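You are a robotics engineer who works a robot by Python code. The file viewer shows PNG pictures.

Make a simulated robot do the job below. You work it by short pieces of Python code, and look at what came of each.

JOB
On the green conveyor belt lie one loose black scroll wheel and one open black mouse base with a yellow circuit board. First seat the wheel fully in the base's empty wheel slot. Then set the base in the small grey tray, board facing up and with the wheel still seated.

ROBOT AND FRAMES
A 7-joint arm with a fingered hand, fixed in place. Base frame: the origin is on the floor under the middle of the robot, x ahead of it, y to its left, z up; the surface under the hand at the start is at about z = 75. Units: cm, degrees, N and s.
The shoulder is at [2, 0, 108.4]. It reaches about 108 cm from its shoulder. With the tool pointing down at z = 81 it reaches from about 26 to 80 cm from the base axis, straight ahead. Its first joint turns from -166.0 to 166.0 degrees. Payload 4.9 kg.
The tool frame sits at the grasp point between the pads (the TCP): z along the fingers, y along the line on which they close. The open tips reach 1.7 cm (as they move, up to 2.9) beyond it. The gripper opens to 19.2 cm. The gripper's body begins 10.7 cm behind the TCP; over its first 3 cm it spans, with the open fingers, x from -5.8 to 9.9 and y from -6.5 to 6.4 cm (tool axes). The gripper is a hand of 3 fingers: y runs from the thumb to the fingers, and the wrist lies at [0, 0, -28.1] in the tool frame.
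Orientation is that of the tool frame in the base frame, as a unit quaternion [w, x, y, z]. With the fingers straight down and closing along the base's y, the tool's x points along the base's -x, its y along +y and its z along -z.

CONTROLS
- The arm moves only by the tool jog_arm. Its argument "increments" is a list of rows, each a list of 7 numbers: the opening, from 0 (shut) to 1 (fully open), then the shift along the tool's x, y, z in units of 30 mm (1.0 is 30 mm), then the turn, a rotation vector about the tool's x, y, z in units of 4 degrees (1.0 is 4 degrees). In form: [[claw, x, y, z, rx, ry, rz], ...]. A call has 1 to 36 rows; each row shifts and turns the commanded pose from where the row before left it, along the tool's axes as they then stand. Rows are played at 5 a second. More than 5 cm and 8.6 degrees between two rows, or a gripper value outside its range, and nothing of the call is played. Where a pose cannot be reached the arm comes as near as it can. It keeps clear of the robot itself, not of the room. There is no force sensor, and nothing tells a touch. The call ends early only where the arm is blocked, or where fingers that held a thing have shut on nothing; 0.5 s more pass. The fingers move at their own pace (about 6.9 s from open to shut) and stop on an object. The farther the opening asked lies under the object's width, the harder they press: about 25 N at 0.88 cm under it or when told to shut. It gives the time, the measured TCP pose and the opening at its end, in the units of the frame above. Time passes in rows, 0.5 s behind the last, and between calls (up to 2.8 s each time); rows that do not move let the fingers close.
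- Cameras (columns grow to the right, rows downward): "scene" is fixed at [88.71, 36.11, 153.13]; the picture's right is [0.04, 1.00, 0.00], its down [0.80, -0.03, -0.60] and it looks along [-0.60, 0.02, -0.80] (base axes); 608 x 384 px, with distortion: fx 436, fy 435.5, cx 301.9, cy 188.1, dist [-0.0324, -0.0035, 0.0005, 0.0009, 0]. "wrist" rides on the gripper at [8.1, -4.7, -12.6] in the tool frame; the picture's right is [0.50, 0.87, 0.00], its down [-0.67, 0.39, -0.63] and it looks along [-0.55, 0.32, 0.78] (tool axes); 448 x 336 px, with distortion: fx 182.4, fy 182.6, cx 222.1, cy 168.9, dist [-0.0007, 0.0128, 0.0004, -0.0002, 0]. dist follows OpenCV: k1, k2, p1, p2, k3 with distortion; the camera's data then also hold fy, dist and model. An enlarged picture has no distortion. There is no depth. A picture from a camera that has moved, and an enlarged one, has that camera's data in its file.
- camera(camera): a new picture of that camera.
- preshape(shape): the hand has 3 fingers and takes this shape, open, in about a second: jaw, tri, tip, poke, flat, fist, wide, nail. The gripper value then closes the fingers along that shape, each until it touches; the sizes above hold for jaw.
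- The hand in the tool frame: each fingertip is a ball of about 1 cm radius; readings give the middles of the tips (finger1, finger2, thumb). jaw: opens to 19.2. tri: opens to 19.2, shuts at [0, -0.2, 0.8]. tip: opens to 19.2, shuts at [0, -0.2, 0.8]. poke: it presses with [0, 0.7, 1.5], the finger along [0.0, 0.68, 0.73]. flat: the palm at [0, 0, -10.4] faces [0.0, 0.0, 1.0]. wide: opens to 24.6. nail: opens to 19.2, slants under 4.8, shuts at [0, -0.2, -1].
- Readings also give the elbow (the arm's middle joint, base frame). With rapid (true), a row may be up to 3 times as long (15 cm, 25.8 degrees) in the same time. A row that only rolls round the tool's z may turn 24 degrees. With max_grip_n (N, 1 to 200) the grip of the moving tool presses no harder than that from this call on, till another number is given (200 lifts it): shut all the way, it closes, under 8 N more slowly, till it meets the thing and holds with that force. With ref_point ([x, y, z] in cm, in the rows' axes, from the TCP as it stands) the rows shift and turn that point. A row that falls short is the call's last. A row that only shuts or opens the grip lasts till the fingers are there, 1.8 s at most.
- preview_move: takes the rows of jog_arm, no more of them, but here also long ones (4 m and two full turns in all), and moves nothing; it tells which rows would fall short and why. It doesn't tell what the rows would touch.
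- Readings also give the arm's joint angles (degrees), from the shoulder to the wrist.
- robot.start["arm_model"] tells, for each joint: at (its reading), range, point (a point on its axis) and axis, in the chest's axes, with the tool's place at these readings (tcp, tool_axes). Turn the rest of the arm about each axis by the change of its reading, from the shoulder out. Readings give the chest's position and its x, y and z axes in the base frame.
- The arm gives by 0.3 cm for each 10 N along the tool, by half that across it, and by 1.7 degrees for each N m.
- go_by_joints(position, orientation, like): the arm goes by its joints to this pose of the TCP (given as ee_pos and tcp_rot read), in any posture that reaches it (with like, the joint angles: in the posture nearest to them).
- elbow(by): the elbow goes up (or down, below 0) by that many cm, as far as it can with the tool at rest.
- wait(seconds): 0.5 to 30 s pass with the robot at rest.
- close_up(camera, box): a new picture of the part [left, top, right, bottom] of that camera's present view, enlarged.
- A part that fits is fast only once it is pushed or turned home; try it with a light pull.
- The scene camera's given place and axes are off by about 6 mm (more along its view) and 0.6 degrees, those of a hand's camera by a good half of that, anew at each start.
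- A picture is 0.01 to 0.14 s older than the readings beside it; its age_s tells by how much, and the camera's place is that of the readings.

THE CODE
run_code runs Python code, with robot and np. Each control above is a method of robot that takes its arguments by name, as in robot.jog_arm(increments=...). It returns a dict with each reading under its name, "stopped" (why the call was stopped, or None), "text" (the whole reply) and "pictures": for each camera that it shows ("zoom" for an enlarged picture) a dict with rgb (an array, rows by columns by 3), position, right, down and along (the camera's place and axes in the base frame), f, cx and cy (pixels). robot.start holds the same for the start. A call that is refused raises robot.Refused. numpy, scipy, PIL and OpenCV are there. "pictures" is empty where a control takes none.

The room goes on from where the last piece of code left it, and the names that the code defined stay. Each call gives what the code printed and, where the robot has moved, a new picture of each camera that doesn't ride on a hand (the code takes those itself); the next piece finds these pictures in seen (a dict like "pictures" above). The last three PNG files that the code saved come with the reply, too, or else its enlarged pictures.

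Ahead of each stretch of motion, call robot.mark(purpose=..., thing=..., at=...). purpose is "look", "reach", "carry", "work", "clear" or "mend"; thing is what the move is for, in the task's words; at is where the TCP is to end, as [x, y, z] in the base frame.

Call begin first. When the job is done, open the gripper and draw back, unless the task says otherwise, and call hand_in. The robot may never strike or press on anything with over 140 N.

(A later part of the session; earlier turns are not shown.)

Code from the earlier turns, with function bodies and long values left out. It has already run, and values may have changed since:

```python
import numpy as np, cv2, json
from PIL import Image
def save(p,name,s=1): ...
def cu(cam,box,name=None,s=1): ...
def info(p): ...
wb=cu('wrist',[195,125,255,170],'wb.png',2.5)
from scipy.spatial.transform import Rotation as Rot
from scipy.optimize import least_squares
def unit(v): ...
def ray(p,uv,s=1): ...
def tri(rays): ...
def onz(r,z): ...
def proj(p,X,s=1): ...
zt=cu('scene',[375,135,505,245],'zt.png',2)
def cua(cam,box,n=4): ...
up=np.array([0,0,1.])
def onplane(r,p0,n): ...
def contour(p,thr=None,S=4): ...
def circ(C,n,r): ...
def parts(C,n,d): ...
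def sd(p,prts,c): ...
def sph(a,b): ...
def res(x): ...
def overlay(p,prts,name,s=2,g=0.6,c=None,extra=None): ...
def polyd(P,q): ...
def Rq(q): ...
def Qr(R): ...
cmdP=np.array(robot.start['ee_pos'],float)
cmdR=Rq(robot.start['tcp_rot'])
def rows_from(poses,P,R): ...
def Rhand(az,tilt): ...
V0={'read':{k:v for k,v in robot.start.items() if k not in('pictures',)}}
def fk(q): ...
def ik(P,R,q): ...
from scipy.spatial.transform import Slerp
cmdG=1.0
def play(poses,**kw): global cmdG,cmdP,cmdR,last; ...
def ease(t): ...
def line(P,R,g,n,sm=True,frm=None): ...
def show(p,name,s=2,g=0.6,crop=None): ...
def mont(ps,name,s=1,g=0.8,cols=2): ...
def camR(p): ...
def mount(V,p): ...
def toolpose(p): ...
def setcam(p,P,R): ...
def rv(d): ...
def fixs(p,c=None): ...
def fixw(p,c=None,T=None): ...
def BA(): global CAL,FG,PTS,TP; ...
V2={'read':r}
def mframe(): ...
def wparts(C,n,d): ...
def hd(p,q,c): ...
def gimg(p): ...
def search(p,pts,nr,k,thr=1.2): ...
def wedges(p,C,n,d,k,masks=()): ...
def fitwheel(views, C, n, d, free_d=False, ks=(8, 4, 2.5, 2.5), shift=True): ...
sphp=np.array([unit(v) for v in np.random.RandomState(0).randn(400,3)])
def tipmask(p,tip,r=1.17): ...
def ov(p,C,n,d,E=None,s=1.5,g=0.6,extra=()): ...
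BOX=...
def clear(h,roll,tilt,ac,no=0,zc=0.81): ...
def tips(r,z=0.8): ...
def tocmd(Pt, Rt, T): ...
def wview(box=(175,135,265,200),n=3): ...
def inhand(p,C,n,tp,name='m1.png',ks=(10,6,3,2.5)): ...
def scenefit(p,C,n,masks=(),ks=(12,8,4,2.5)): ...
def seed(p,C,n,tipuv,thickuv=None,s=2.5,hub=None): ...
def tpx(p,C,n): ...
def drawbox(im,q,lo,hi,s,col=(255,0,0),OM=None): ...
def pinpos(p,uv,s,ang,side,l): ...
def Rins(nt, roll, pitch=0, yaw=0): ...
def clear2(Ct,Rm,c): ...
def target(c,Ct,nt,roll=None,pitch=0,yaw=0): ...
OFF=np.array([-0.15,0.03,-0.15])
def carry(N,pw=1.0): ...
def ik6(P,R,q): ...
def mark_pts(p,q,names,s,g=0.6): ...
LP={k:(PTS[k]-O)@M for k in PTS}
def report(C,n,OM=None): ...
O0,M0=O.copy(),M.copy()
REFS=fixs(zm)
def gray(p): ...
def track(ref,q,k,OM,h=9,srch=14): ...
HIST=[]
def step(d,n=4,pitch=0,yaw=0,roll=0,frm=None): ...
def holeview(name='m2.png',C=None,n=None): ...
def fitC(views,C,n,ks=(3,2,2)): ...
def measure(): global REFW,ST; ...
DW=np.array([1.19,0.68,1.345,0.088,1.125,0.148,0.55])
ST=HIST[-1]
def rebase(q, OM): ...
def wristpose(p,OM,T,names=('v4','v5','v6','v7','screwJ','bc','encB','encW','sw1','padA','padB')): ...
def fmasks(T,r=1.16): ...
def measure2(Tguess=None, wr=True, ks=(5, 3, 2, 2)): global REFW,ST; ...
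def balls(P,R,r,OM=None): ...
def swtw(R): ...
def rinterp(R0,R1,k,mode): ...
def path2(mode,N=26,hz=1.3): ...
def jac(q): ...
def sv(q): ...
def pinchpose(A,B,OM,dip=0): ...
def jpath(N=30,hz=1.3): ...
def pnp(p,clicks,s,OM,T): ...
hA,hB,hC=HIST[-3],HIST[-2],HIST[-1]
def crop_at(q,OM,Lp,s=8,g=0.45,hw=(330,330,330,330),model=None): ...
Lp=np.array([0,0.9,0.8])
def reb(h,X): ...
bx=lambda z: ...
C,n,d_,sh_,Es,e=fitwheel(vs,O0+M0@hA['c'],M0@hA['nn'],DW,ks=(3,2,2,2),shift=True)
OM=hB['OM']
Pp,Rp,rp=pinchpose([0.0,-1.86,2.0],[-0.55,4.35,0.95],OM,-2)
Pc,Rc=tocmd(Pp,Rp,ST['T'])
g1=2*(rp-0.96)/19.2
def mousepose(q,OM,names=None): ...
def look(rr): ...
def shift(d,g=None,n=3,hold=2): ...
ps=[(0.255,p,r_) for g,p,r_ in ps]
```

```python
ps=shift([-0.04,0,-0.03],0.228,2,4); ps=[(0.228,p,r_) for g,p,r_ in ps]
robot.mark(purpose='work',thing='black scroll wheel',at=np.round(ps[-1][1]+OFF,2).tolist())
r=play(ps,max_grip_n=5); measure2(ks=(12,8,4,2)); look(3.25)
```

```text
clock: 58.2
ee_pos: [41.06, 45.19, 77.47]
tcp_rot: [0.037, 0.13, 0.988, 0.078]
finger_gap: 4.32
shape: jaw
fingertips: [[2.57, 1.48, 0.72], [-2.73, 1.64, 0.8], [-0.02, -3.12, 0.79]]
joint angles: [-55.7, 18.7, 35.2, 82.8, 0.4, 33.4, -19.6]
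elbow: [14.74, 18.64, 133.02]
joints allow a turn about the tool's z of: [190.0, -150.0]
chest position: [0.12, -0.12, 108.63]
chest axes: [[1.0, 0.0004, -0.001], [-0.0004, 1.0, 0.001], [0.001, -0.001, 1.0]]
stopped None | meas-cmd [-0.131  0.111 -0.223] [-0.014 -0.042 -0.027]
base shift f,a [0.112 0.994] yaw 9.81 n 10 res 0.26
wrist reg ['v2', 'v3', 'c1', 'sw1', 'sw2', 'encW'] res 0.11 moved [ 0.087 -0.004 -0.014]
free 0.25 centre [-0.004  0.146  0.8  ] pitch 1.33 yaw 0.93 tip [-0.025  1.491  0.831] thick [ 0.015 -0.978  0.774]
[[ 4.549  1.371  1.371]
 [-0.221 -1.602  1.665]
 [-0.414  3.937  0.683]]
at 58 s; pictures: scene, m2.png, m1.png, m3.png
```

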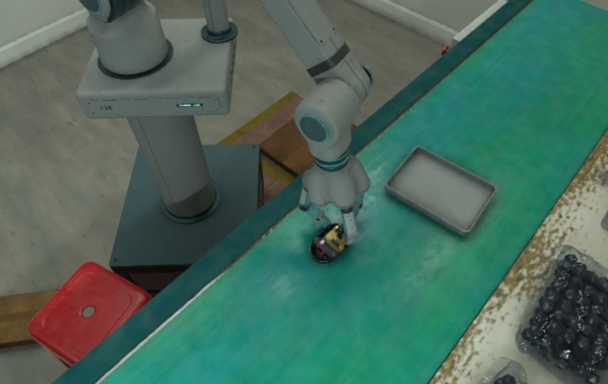

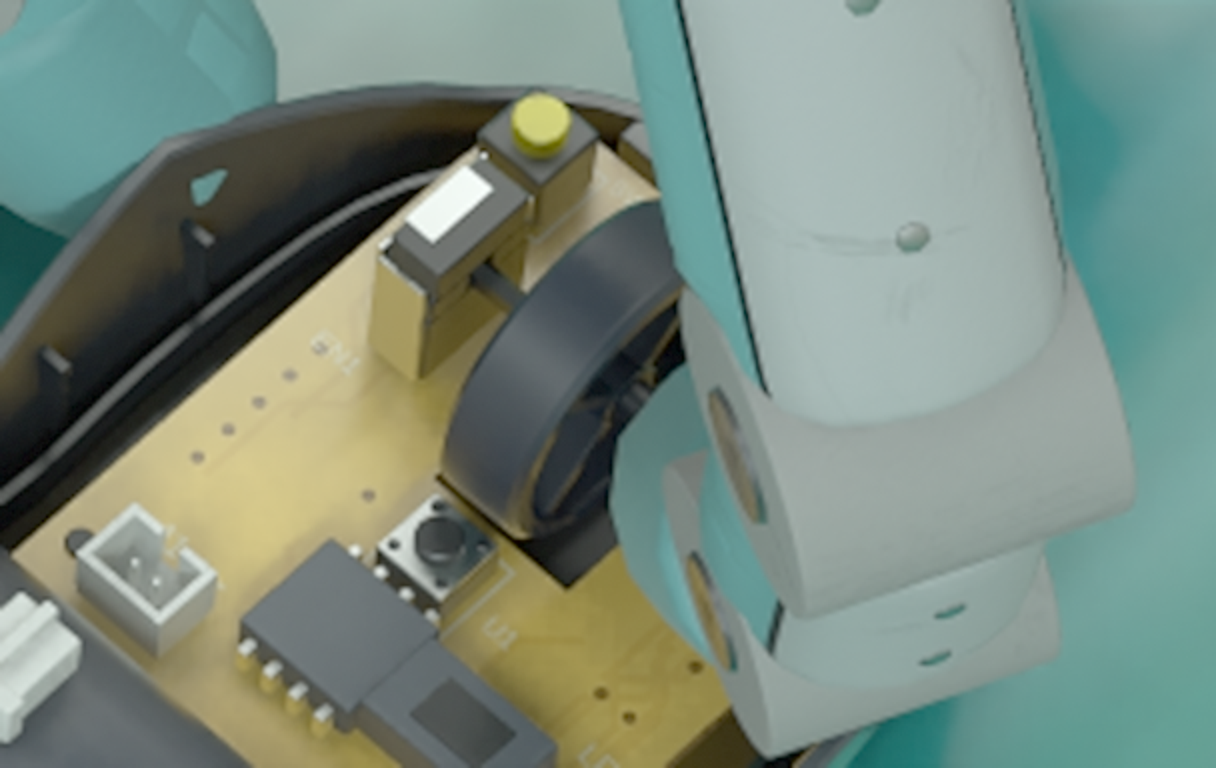

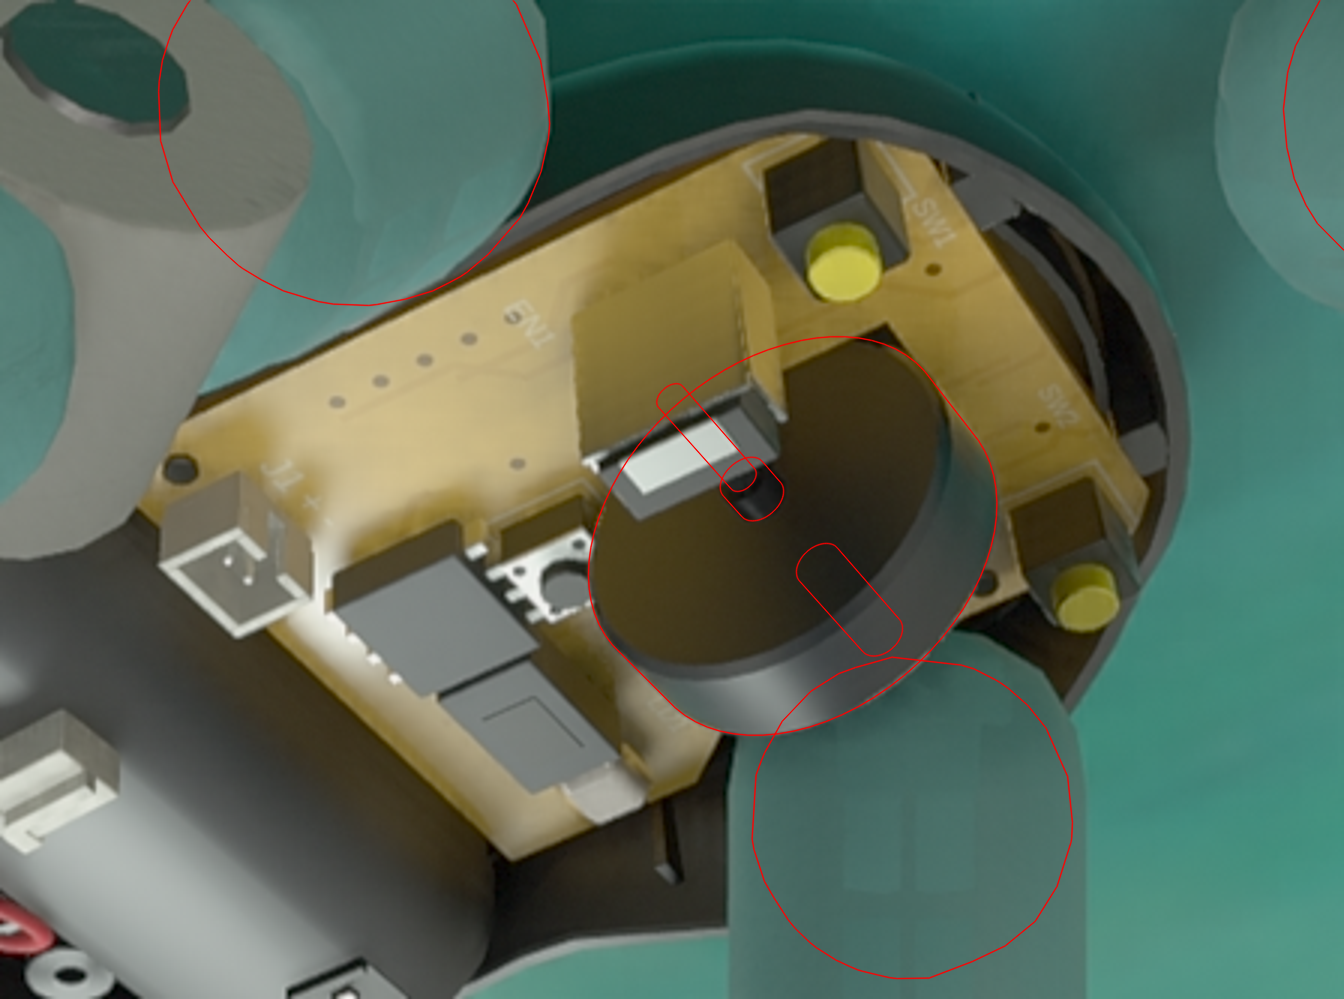

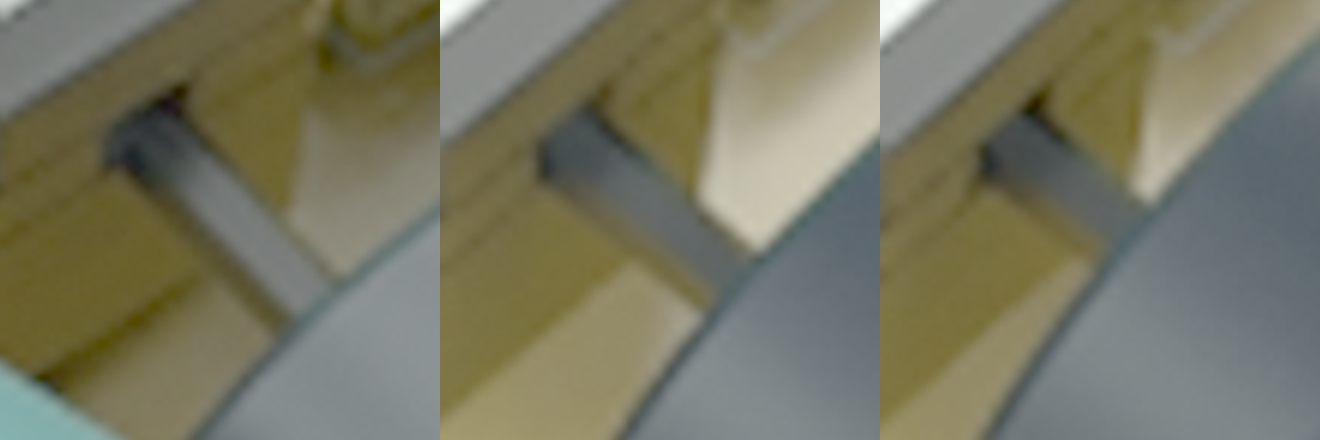

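```python
ps=shift([0.05,0.03,0.0],0.21,2,3); ps=[(0.21,p,r_) for g,p,r_ in ps]
robot.mark(purpose='work',thing='black scroll wheel',at=np.round(ps[-1][1]+OFF,2).tolist())
r=play(ps,max_grip_n=5); measure2(ks=(8,5,3,2)); look(3.1)
```

```text
clock: 59.4
ee_pos: [41.03, 44.99, 77.65]
tcp_rot: [0.037, 0.13, 0.988, 0.078]
finger_gap: 4.4
shape: jaw
fingertips: [[2.15, 1.22, 0.54], [-2.63, 1.54, 0.68], [-0.01, -3.14, 0.7]]
joint angles: [-55.7, 18.5, 35.3, 82.9, 0.4, 33.4, -19.6]
elbow: [14.82, 18.65, 133.03]
joints allow a turn about the tool's z of: [190.0, -150.0]
chest position: [0.12, -0.12, 108.63]
chest axes: [[1.0, 0.0004, -0.001], [-0.0004, 1.0, 0.001], [0.001, -0.001, 1.0]]
stopped None | meas-cmd [-0.105 -0.105 -0.043] [-0.014 -0.042 -0.027]
base shift f,a [0.202 1.062] yaw 10.69 n 11 res 1.39
wrist reg ['v2', 'v3', 'c1', 'sw1', 'sw2', 'encW', 'chipB'] res 0.08 moved [-0.079  0.1   -0.048]
free 0.26 centre [-0.009  0.132  0.794] pitch 2.25 yaw 0.89 tip [-0.03   1.476  0.847] thick [ 0.008 -0.992  0.75 ]
[[ 4.312  1.371  1.331]
 [-0.284 -1.384  1.669]
 [-0.379  3.874  0.587]]
at 59 s; pictures: scene, m2.png, m1.png, m3.png
```

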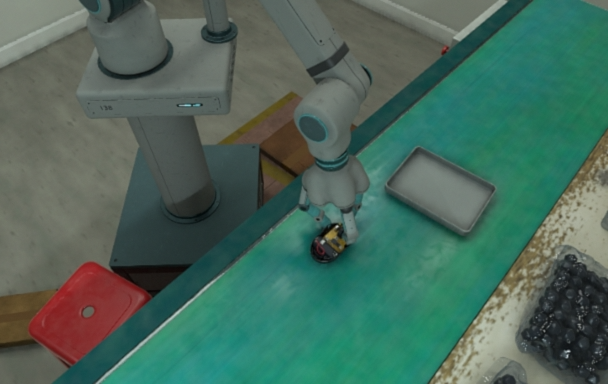

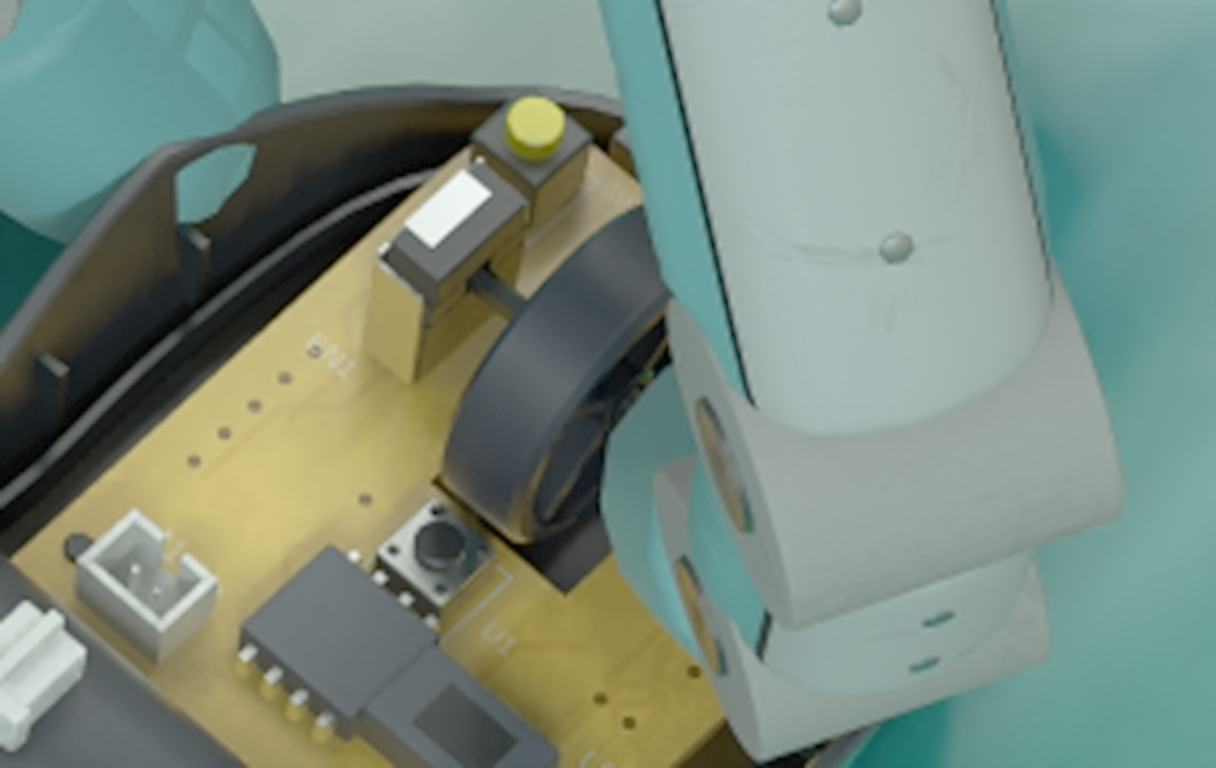

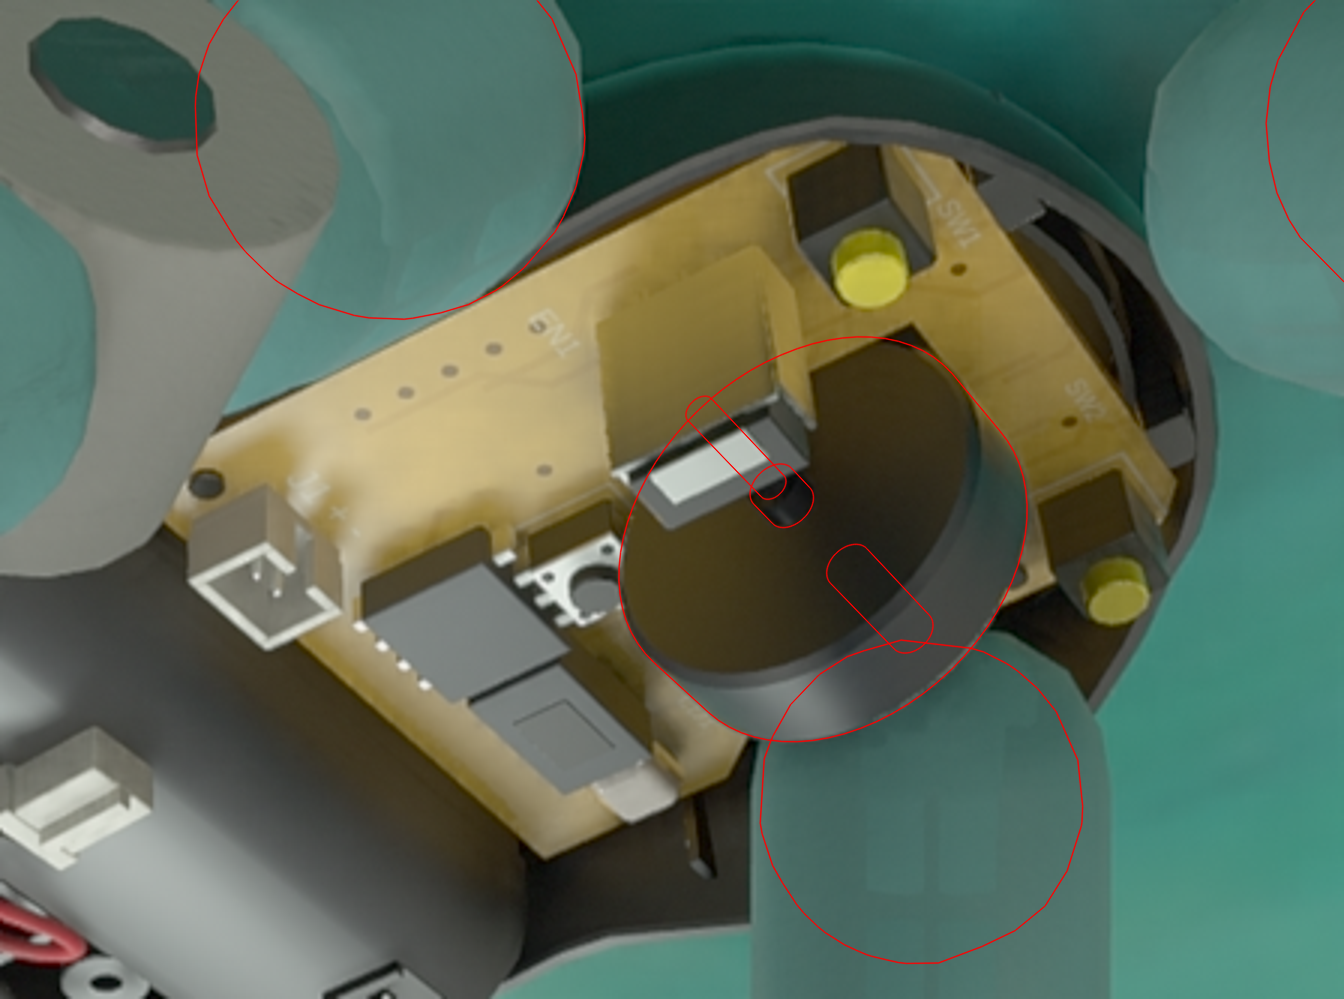

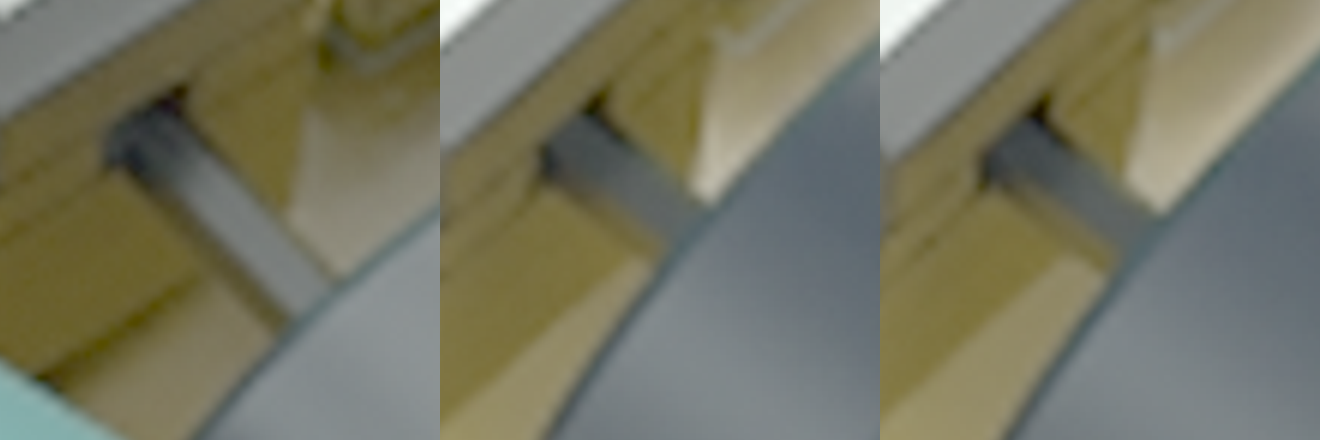

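```python
m=ST['OM'][1]; p0=cmdP.copy(); r0=cmdR
ps=[(0.245,p0+m@np.array([0,0,0.03]),r0),(0.26,p0+m@np.array([0,0,0.1]),r0),(0.275,p0+m@np.array([0,0,0.3]),r0),(0.29,p0+m@np.array([-0.03,0,0.65]),r0),(0.315,p0+m@np.array([-0.15,-0.03,1.05]),r0),(0.34,p0+m@np.array([-0.35,-0.12,1.3]),r0),(0.35,p0+m@np.array([-0.45,-0.18,1.35]),r0)]
robot.mark(purpose='clear',thing='black scroll wheel',at=np.round(ps[-1][1]+OFF,2).tolist())
r=play(ps); measure2(ks=(6,4,3,2)); look(4.3)
```

```text
clock: 61.5
ee_pos: [41.28, 44.82, 78.96]
tcp_rot: [0.035, 0.129, 0.988, 0.078]
finger_gap: 6.87
shape: jaw
fingertips: [[3.71, 2.19, 0.72], [-3.84, 2.29, 0.85], [-0.01, -4.31, 0.71]]
joint angles: [-55.3, 17.6, 34.6, 83.1, 0.6, 34.8, -20.2]
elbow: [14.48, 18.26, 133.76]
joints allow a turn about the tool's z of: [190.0, -150.0]
chest position: [0.12, -0.12, 108.63]
chest axes: [[1.0, 0.0004, -0.001], [-0.0004, 1.0, 0.001], [0.001, -0.001, 1.0]]
stopped None | meas-cmd [-0.295 -0.072 -0.083] [0.011 0.176 0.104]
base shift f,a [0.14  1.066] yaw 10.6 n 11 res 0.08
wrist reg ['v2', 'v3', 'c1', 'sw1', 'sw2', 'encW', 'chipB'] res 0.19 moved [0.072 0.025 0.144]
free 0.33 centre [-0.001  0.156  0.84 ] pitch 0.43 yaw 1.61 tip [-0.039  1.501  0.85 ] thick [ 0.03  -0.968  0.832]
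[[ 5.196  1.267  2.891]
 [-1.155 -2.609  3.212]
 [-1.331  4.729  1.953]]
at 62 s; pictures: scene, m2.png, m1.png, m3.png
```

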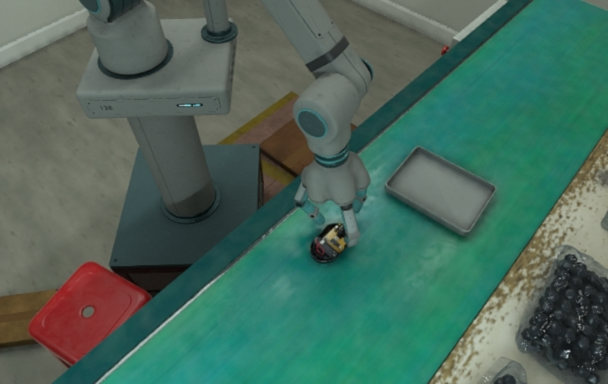

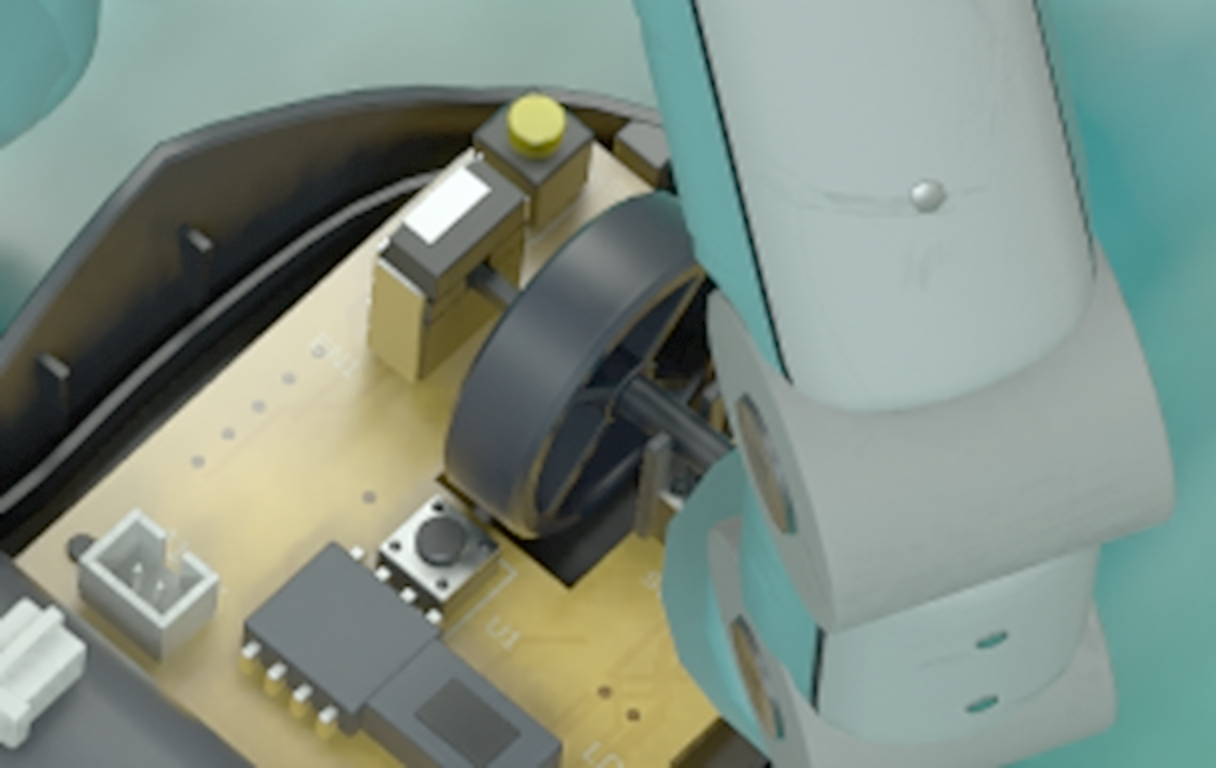

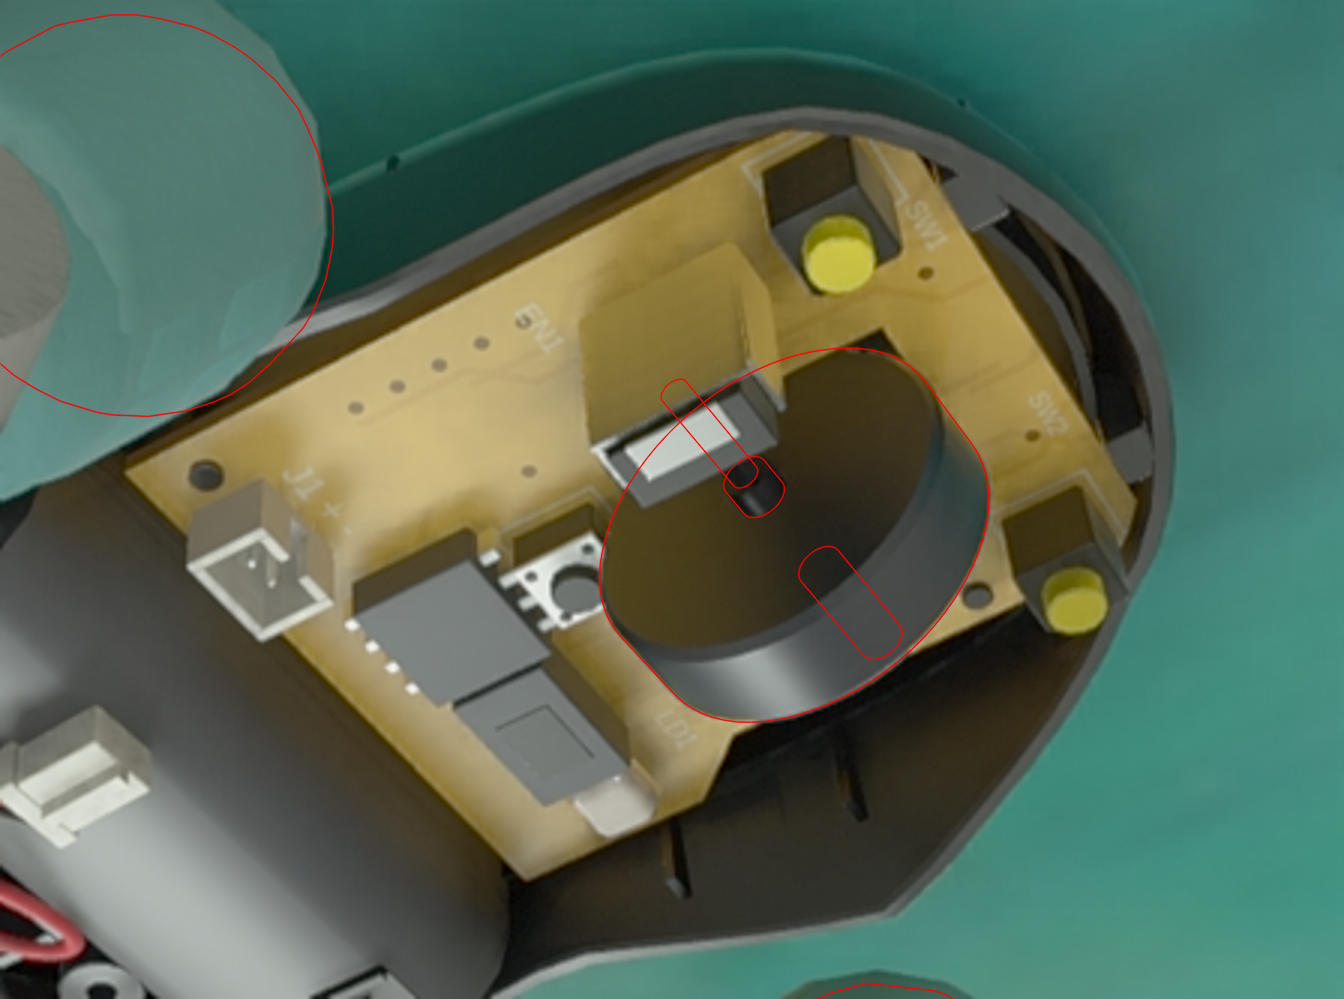

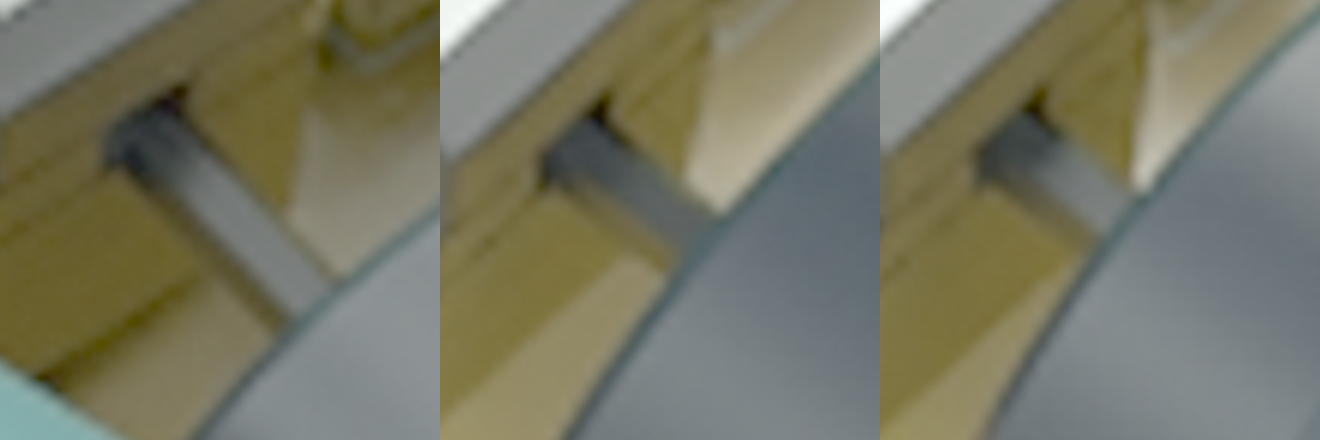

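```python
OM=ST['OM']; o,m=OM; ZB=O0[2]-0.72
print('belt',ZB)
print('bottom edge (wrist now)',[np.round((onz(ray(ST['qw'],uv,3),ZB+0.1)-o)@m,2)[:2].tolist() for uv in [(335,188),(450,133),(600,70),(750,48),(880,65),(960,100)]])
qq=fixw(wb,T=TP[0]); print('bottom edge (start)',[np.round((onz(ray(qq,uv,2.5),ZB+0.1)-O0)@M0,2)[:2].tolist() for uv in [(250,235),(300,203),(360,183),(430,178),(520,182),(620,180),(715,177),(820,187)]])
qq=fixs(V2['sm']); print('bottom edge (scene)',[np.round((onz(ray(qq,uv,2),ZB+0.1)-O0)@M0,2)[:2].tolist() for uv in [(225,465),(300,570),(420,648),(570,679),(700,660),(830,590),(960,510)]])
for z in (0.2,0.5): print('top edge',z,[np.round((onz(ray(qq,uv,2),O0[2]+z)-O0)@M0,2)[:2].tolist() for uv in [(222,415),(300,530),(420,603),(570,632),(700,618),(830,562),(960,475)]])
qt=fixs(zt); qv=fixw(V0['tray'],T=TP[0])
for a,b in [((232,345),(252,612-499)),((455,83),(999,999)),((790,670),(266,939-499))]:
    if b[0]!=999: print('tray',*tri([ray(qt,a,2),ray(qv,b,1.5)]))
for z in (77.0,77.5):
    E=[[(255,303),(420,103)],[(490,92),(965,342)],[(985,402),(825,645)],[(750,660),(260,372)]]
    Ls=[[onz(ray(qt,uv,2),z)[:2] for uv in e] for e in E]; cs=[]
    for i in range(4):
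        (a,b),(c_,d_)=Ls[i],Ls[(i+1)%4]; t=np.linalg.solve(np.stack([b-a,c_-d_],1),c_-a)[0]; cs.append(a+t*(b-a))
    cs=np.array(cs); print(z,cs.ravel(),'centre',cs.mean(0),[round(np.linalg.norm(cs[i]-cs[i-1]),1) for i in range(4)],np.degrees(np.arctan2(*(cs[1]-cs[0])[::-1])))
print('base az',np.degrees(np.arctan2(m[1,0],m[0,0])),'centre',o+m@[-3,0.116,0])
```

```text
belt 74.9622794770542
bottom edge (wrist now) [[-1.43, 2.85], [-0.65, 2.81], [0.31, 2.7], [1.12, 2.35], [1.71, 1.84], [2.0, 1.36]]
bottom edge (start) [[-6.57, 2.3], [-5.93, 2.71], [-5.18, 2.94], [-4.34, 2.97], [-3.27, 2.86], [-2.07, 2.83], [-0.93, 2.81], [0.32, 2.61]]
bottom edge (scene) [[-7.76, 0.99], [-7.81, -0.08], [-7.44, -1.15], [-6.65, -2.02], [-5.74, -2.46], [-4.56, -2.55], [-3.31, -2.58]]
top edge 0.2 [[-7.79, 1.01], [-7.87, -0.14], [-7.48, -1.17], [-6.69, -2.02], [-5.8, -2.49], [-4.7, -2.67], [-3.44, -2.65]]
top edge 0.5 [[-7.89, 0.88], [-7.97, -0.27], [-7.58, -1.29], [-6.79, -2.14], [-5.91, -2.6], [-4.81, -2.79], [-3.55, -2.77]]
tray [31.353 55.703 77.08 ] [0.016, 0.016]
tray [43.657 70.059 77.048] [0.002, 0.002]
77.0 [19.965 64.687 32.946 79.721 44.222 70.126 31.363 55.297] centre [32.124 67.458] [np.float64(14.8), np.float64(19.9), np.float64(14.8), np.float64(19.6)] 49.191112882408945
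77.5 [20.418 64.496 33.313 79.431 44.514 69.899 31.74  55.168] centre [32.496 67.248] [np.float64(14.7), np.float64(19.7), np.float64(14.7), np.float64(19.5)] 49.19111288240891
base az 133.3861039273897 centre [44.754 42.832 75.682]
at 62 s; pictures: none, as the robot has not moved
```

```python
def Rvert(m): return Rot.from_matrix(np.stack([np.cross(-m[:,1],-up),-m[:,1],-up],1))
Rg=Rvert(m); Pg=o+m@np.array([-2.72,-0.8,0]); Pg[2]=76.92
Pc,Rc=tocmd(Pg,Rg,ST['T']); print(Pg,Pc,balls(Pg,Rg,4.62))
def bezp(B,R1,g1,N,gf=2.0,rf=0.85):
    out=[]; sl=Slerp([0,1],Rot.concatenate([cmdR,R1]))
    for t in np.linspace(0,1,N+1)[1:]:
        s=ease(t); W=(1-s)**3*B[0]+3*s*(1-s)**2*B[1]+3*s*s*(1-s)*B[2]+s**3*B[3]
        out.append((cmdG+(g1-cmdG)*min(1,gf*t),W,sl(ease(min(1,t/rf)))))
    return out
Pc=Pc+[0,0,0.12]
ps=bezp([cmdP,cmdP+0.4*(Pc-cmdP)*[1,1,0]+[0,0,0.5],Pc+[0,0,2.6],Pc],Rc,0.455,16,3,0.75)
for g,p,r_ in ps[::2]: print(np.round(balls(p-cmdP+ST['T'][0],r_,g*9.6+0.97).ravel(),1))
pv=robot.preview_move(increments=rows_from(ps,cmdP,cmdR))['text']; print(pv); assert 'every row' in pv
robot.mark(purpose='reach',thing='black mouse base',at=np.round(Pg,2).tolist())
r=play(ps+[ps[-1]])
VG=cua('wrist',[130,105,320,245],3); q=fixw(VG); im=np.array(show(VG,None,3,0.7)).copy()
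for k in ('enc','batt','sw1','sw2'): drawbox(im,q,*BOX[k],3,(0,255,0),OM)
Image.fromarray(im).save('m1.png'); print(balls(*toolpose(VG),5.33))
show(cua('scene',[290,205,375,280],2),'m2.png',2,0.7)
```

```text
[45.227 43.665 76.92 ] [45.53  43.698 76.867] [[ 1.281 -3.11   0.498]
 [-6.721 -3.11   0.498]
 [-2.72   3.82   0.498]]
[ 5.4  1.2  2.9 -1.4 -2.8  3.3 -1.5  4.9  2. ]
[ 5.4  0.6  3.  -2.2 -3.1  3.3 -1.7  5.2  2.1]
[ 5.  -0.4  3.1 -3.6 -3.4  3.3 -2.   5.5  2.4]
[ 4.  -1.5  3.  -5.  -3.4  3.1 -2.2  5.3  2.6]
[ 3.  -2.6  2.6 -6.2 -3.4  2.7 -2.3  5.   2.5]
[ 2.2 -3.2  2.  -7.  -3.3  2.1 -2.5  4.7  2. ]
[ 2.  -3.4  1.2 -7.3 -3.4  1.3 -2.7  4.6  1.3]
[ 1.9 -3.5  0.6 -7.3 -3.5  0.7 -2.7  4.5  0.7]
every row is in reach
fingertips at the last pose, as now bent (base frame): [[44.4, 47.9, 76.1], [49.6, 42.5, 76.1], [42.3, 40.8, 76.2]]
clock: 65.0
ee_pos: [45.33, 43.68, 76.92]
tcp_rot: [0.002, 0.395, 0.919, -0.004]
finger_gap: 8.84
shape: jaw
fingertips: [[4.55, 2.63, 0.73], [-4.53, 2.66, 0.82], [-0.01, -5.46, 0.7]]
joint angles: [-51.9, 30.7, 29.8, 70.5, -0.6, 49.4, 8.8]
elbow: [18.59, 21.16, 129.69]
joints allow a turn about the tool's z of: [160.0, -180.0]
chest position: [0.12, -0.12, 108.63]
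chest axes: [[1.0, 0.0004, -0.001], [-0.0004, 1.0, 0.001], [0.001, -0.001, 1.0]]
stopped None | meas-cmd [-0.2   -0.018 -0.067] [0.118 0.038 0.008]
[[ 1.726 -3.503  0.568]
 [-7.506 -3.512  0.637]
 [-2.898  4.487  0.663]]
at 65 s; pictures: scene, m1.png, m2.png
```

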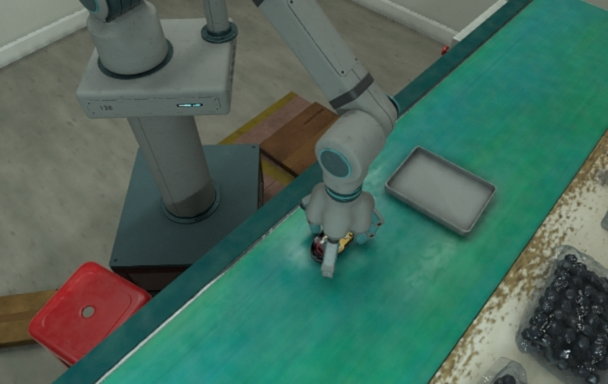

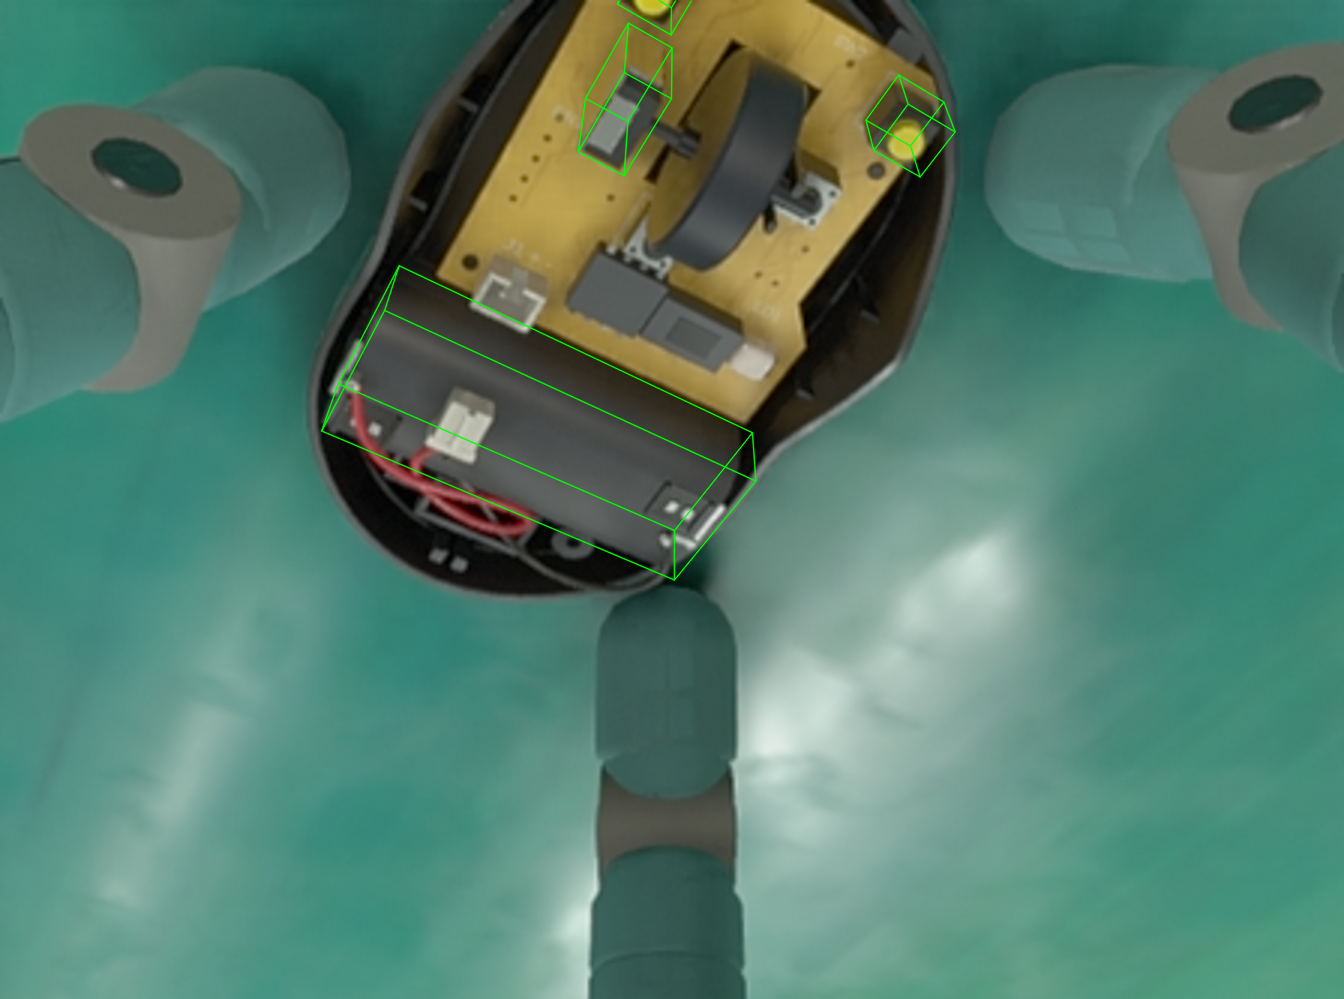

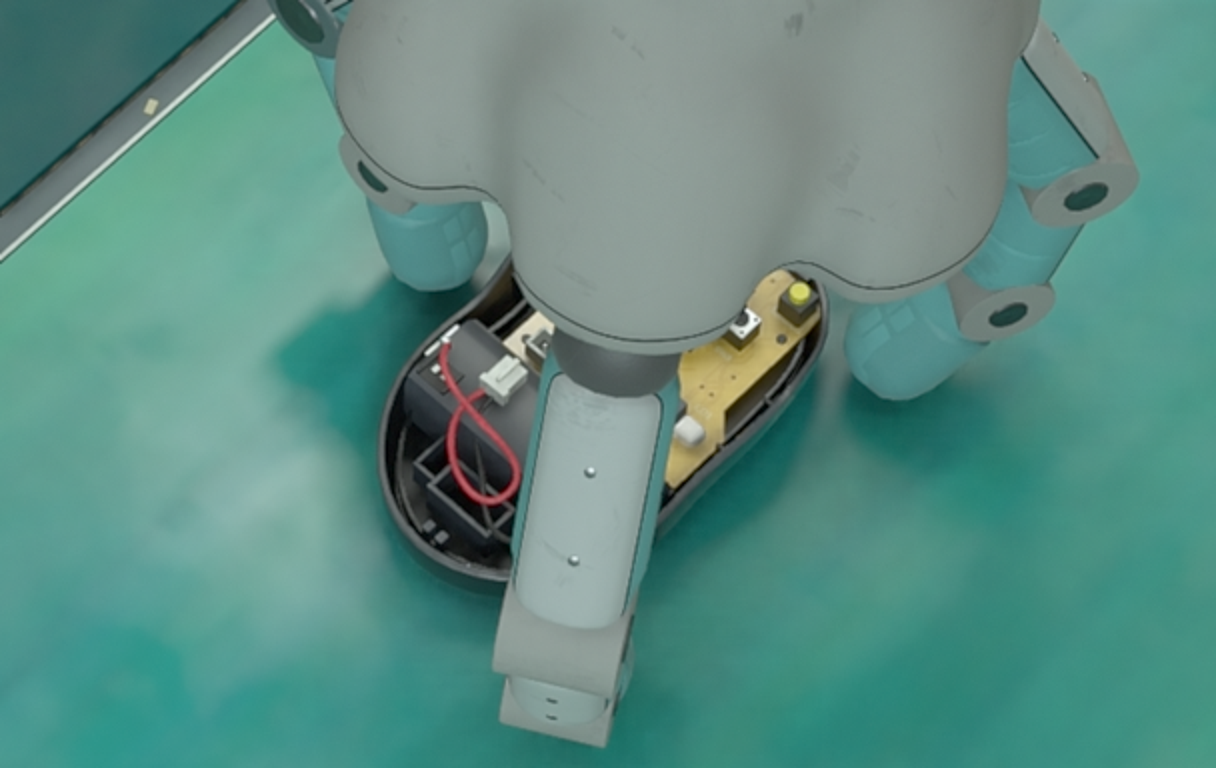

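```python
VG2=cua('wrist',[200,95,260,150],5)
p1=cmdP+[0,0,-0.15]+0.08*m[:,0]
robot.mark(purpose='reach',thing='black mouse base',at=np.round(p1+OFF,2).tolist())
r=play([(0.42,p1,cmdR),(0.395,p1,cmdR),(0.34,p1,cmdR),(0.34,p1,cmdR),(0.34,p1,cmdR)],max_grip_n=5)
Pgr=cmdP.copy(); zgr=(r['ee_pos'][2]+toolpose(robot.camera(camera='wrist')['pictures']['wrist'])[0][2])/2
a=cua('wrist',[130,85,320,225],2)
robot.mark(purpose='carry',thing='black mouse base',at=np.round(p1+OFF+[0,0,1.5],2).tolist())
r=play(line(cmdP+[0,0,1.5],cmdR,cmdG,5))
b=cua('wrist',[130,85,320,225],2); mont([a,b],'m1.png',2,0.7)
show(cua('scene',[290,205,375,280],2),'m2.png',2,0.7)
```

```text
clock: 66.5
ee_pos: [45.39, 43.71, 76.88]
tcp_rot: [0.002, 0.395, 0.919, -0.002]
finger_gap: 7.66
shape: jaw
fingertips: [[3.99, 2.32, 0.77], [-3.76, 2.09, 0.65], [-0.04, -4.79, 0.65]]
joint angles: [-51.9, 30.8, 29.8, 70.5, -0.5, 49.3, 8.7]
elbow: [18.72, 21.22, 129.24]
joints allow a turn about the tool's z of: [160.0, -180.0]
chest position: [0.12, -0.12, 108.63]
chest axes: [[1.0, 0.0004, -0.001], [-0.0004, 1.0, 0.001], [0.001, -0.001, 1.0]]
stopped None | meas-cmd [-0.085 -0.046  0.043] [ 0.328 -0.053  0.009]
clock: 68.0
ee_pos: [45.31, 43.93, 78.3]
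tcp_rot: [0.003, 0.394, 0.919, -0.006]
finger_gap: 7.66
shape: jaw
fingertips: [[3.99, 2.32, 0.77], [-3.76, 2.09, 0.65], [-0.04, -4.79, 0.65]]
joint angles: [-52.1, 29.7, 29.3, 70.8, -0.7, 50.6, 9.0]
elbow: [18.24, 20.73, 130.02]
joints allow a turn about the tool's z of: [160.0, -180.0]
chest position: [0.12, -0.12, 108.63]
chest axes: [[1.0, 0.0004, -0.001], [-0.0004, 1.0, 0.001], [0.001, -0.001, 1.0]]
stopped None | meas-cmd [-0.165  0.174 -0.037] [-0.138  0.024  0.114]
at 68 s; pictures: scene, m1.png, m2.png
```

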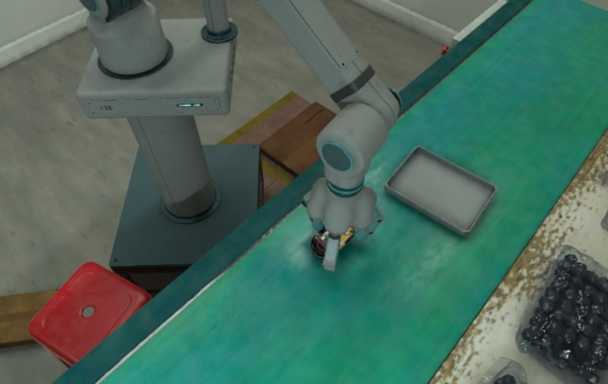

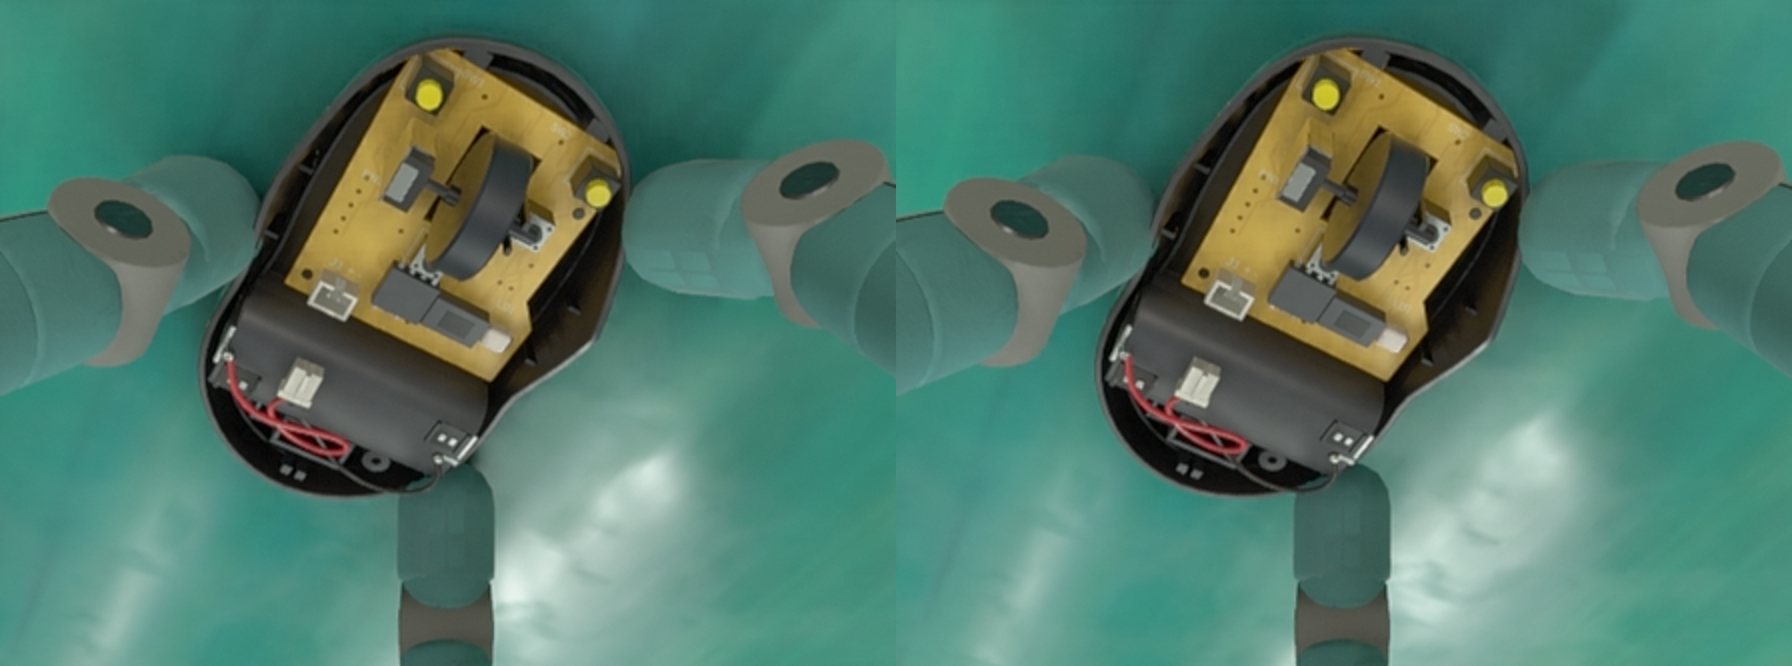

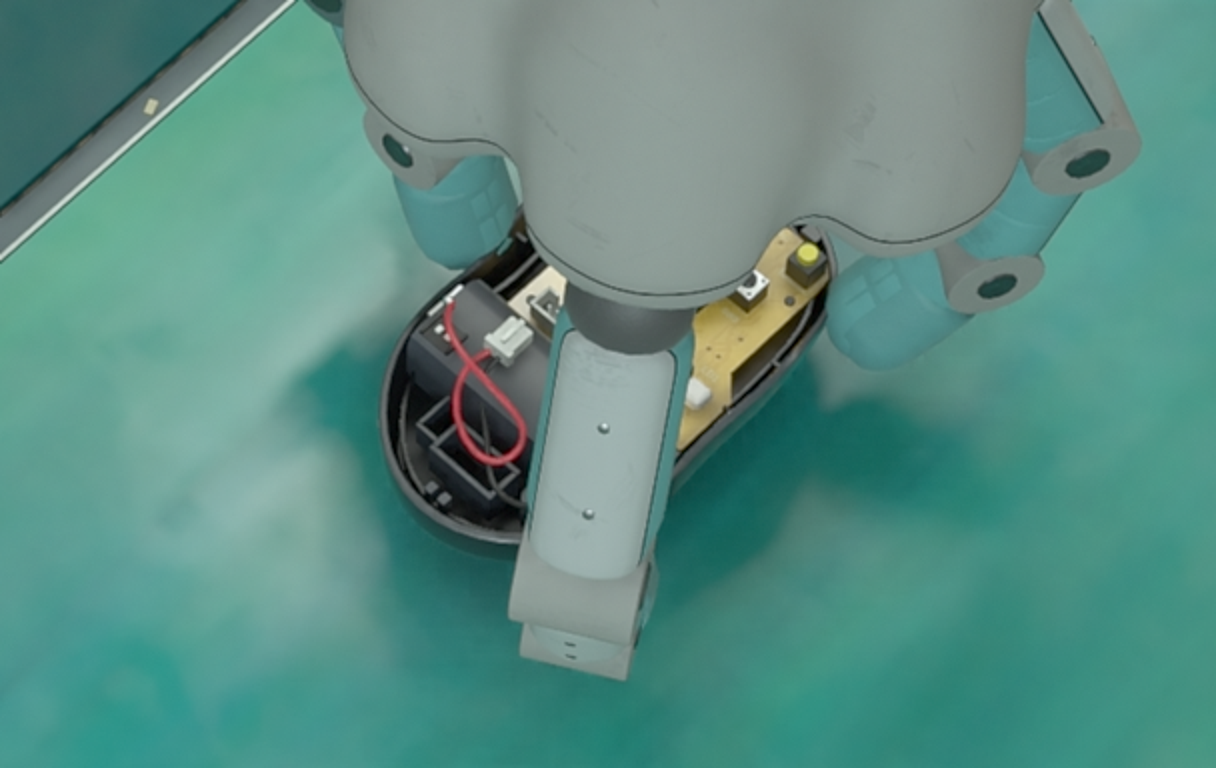

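```python
dR=Rot.from_euler('z',5.8,degrees=True); m2=dR.as_matrix()@m
cen=np.array([32.15,67.45,0])+0.8*m2[:,1]
Pt=cen-0.92*m2[:,1]; Pt[2]=zgr+0.7
Pc=Pt-[-0.2,0.03,0]; Pc[2]=Pgr[2]+0.7
ps=bezp([cmdP,cmdP+0.12*(Pc-cmdP)+[0,0,4.5],Pc+[0,0,9.5],Pc],dR*cmdR,cmdG,27)
for g,p,r_ in ps[8::2]: print(np.round((p-Pc)@m2+[0,0,0.7],1),end=' ')
pv=robot.preview_move(increments=rows_from(ps+[(cmdG,Pc-[0,0,0.7],dR*cmdR)],cmdP,cmdR))['text']; print(pv); assert 'every row' in pv
robot.mark(purpose='carry',thing='black mouse base',at=np.round(Pt-[0,0,0.45],2).tolist())
r=play(ps)
c_=cua('wrist',[130,85,320,225],2); w=robot.camera(camera='wrist')['pictures']['wrist']; mont([c_,w],'m1.png',2,0.7)
zt2=cua('scene',[375,135,505,245],2); show(zt2,'m2.png',2,0.8)
```

```text
[-19.9   7.4   4.7] [-16.5   6.1   5.6] [-12.6   4.7   6.2] [-8.6  3.2  6.4] [-5.2  1.9  6. ] [-2.6  1.   5. ] [-1.   0.4  3.7] [-0.2  0.1  2.2] [-0.   0.   1.1] [0.  0.  0.7] every row is in reach
fingertips at the last pose, as now bent (base frame): [[30.7, 71.9, 75.9], [36.6, 66.7, 76.0], [29.1, 63.9, 76.0]]
clock: 73.6
ee_pos: [32.19, 67.49, 77.31]
tcp_rot: [0.002, 0.35, 0.937, -0.004]
finger_gap: 7.57
shape: jaw
fingertips: [[4.02, 2.25, 0.79], [-3.89, 2.22, 0.64], [-0.04, -4.79, 0.65]]
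joint angles: [-71.3, 58.4, 15.3, 40.9, -0.2, 65.8, 22.3]
elbow: [12.66, 32.23, 118.98]
joints allow a turn about the tool's z of: [150.0, -190.0]
chest position: [0.11, -0.1, 108.64]
chest axes: [[1.0, 0.0004, -0.001], [-0.0004, 1.0, 0.0009], [0.001, -0.0009, 1.0]]
stopped None | meas-cmd [-0.238 -0.021 -0.227] [ 0.11   0.074 -0.239]
at 74 s; pictures: scene, m1.png, m2.png
```

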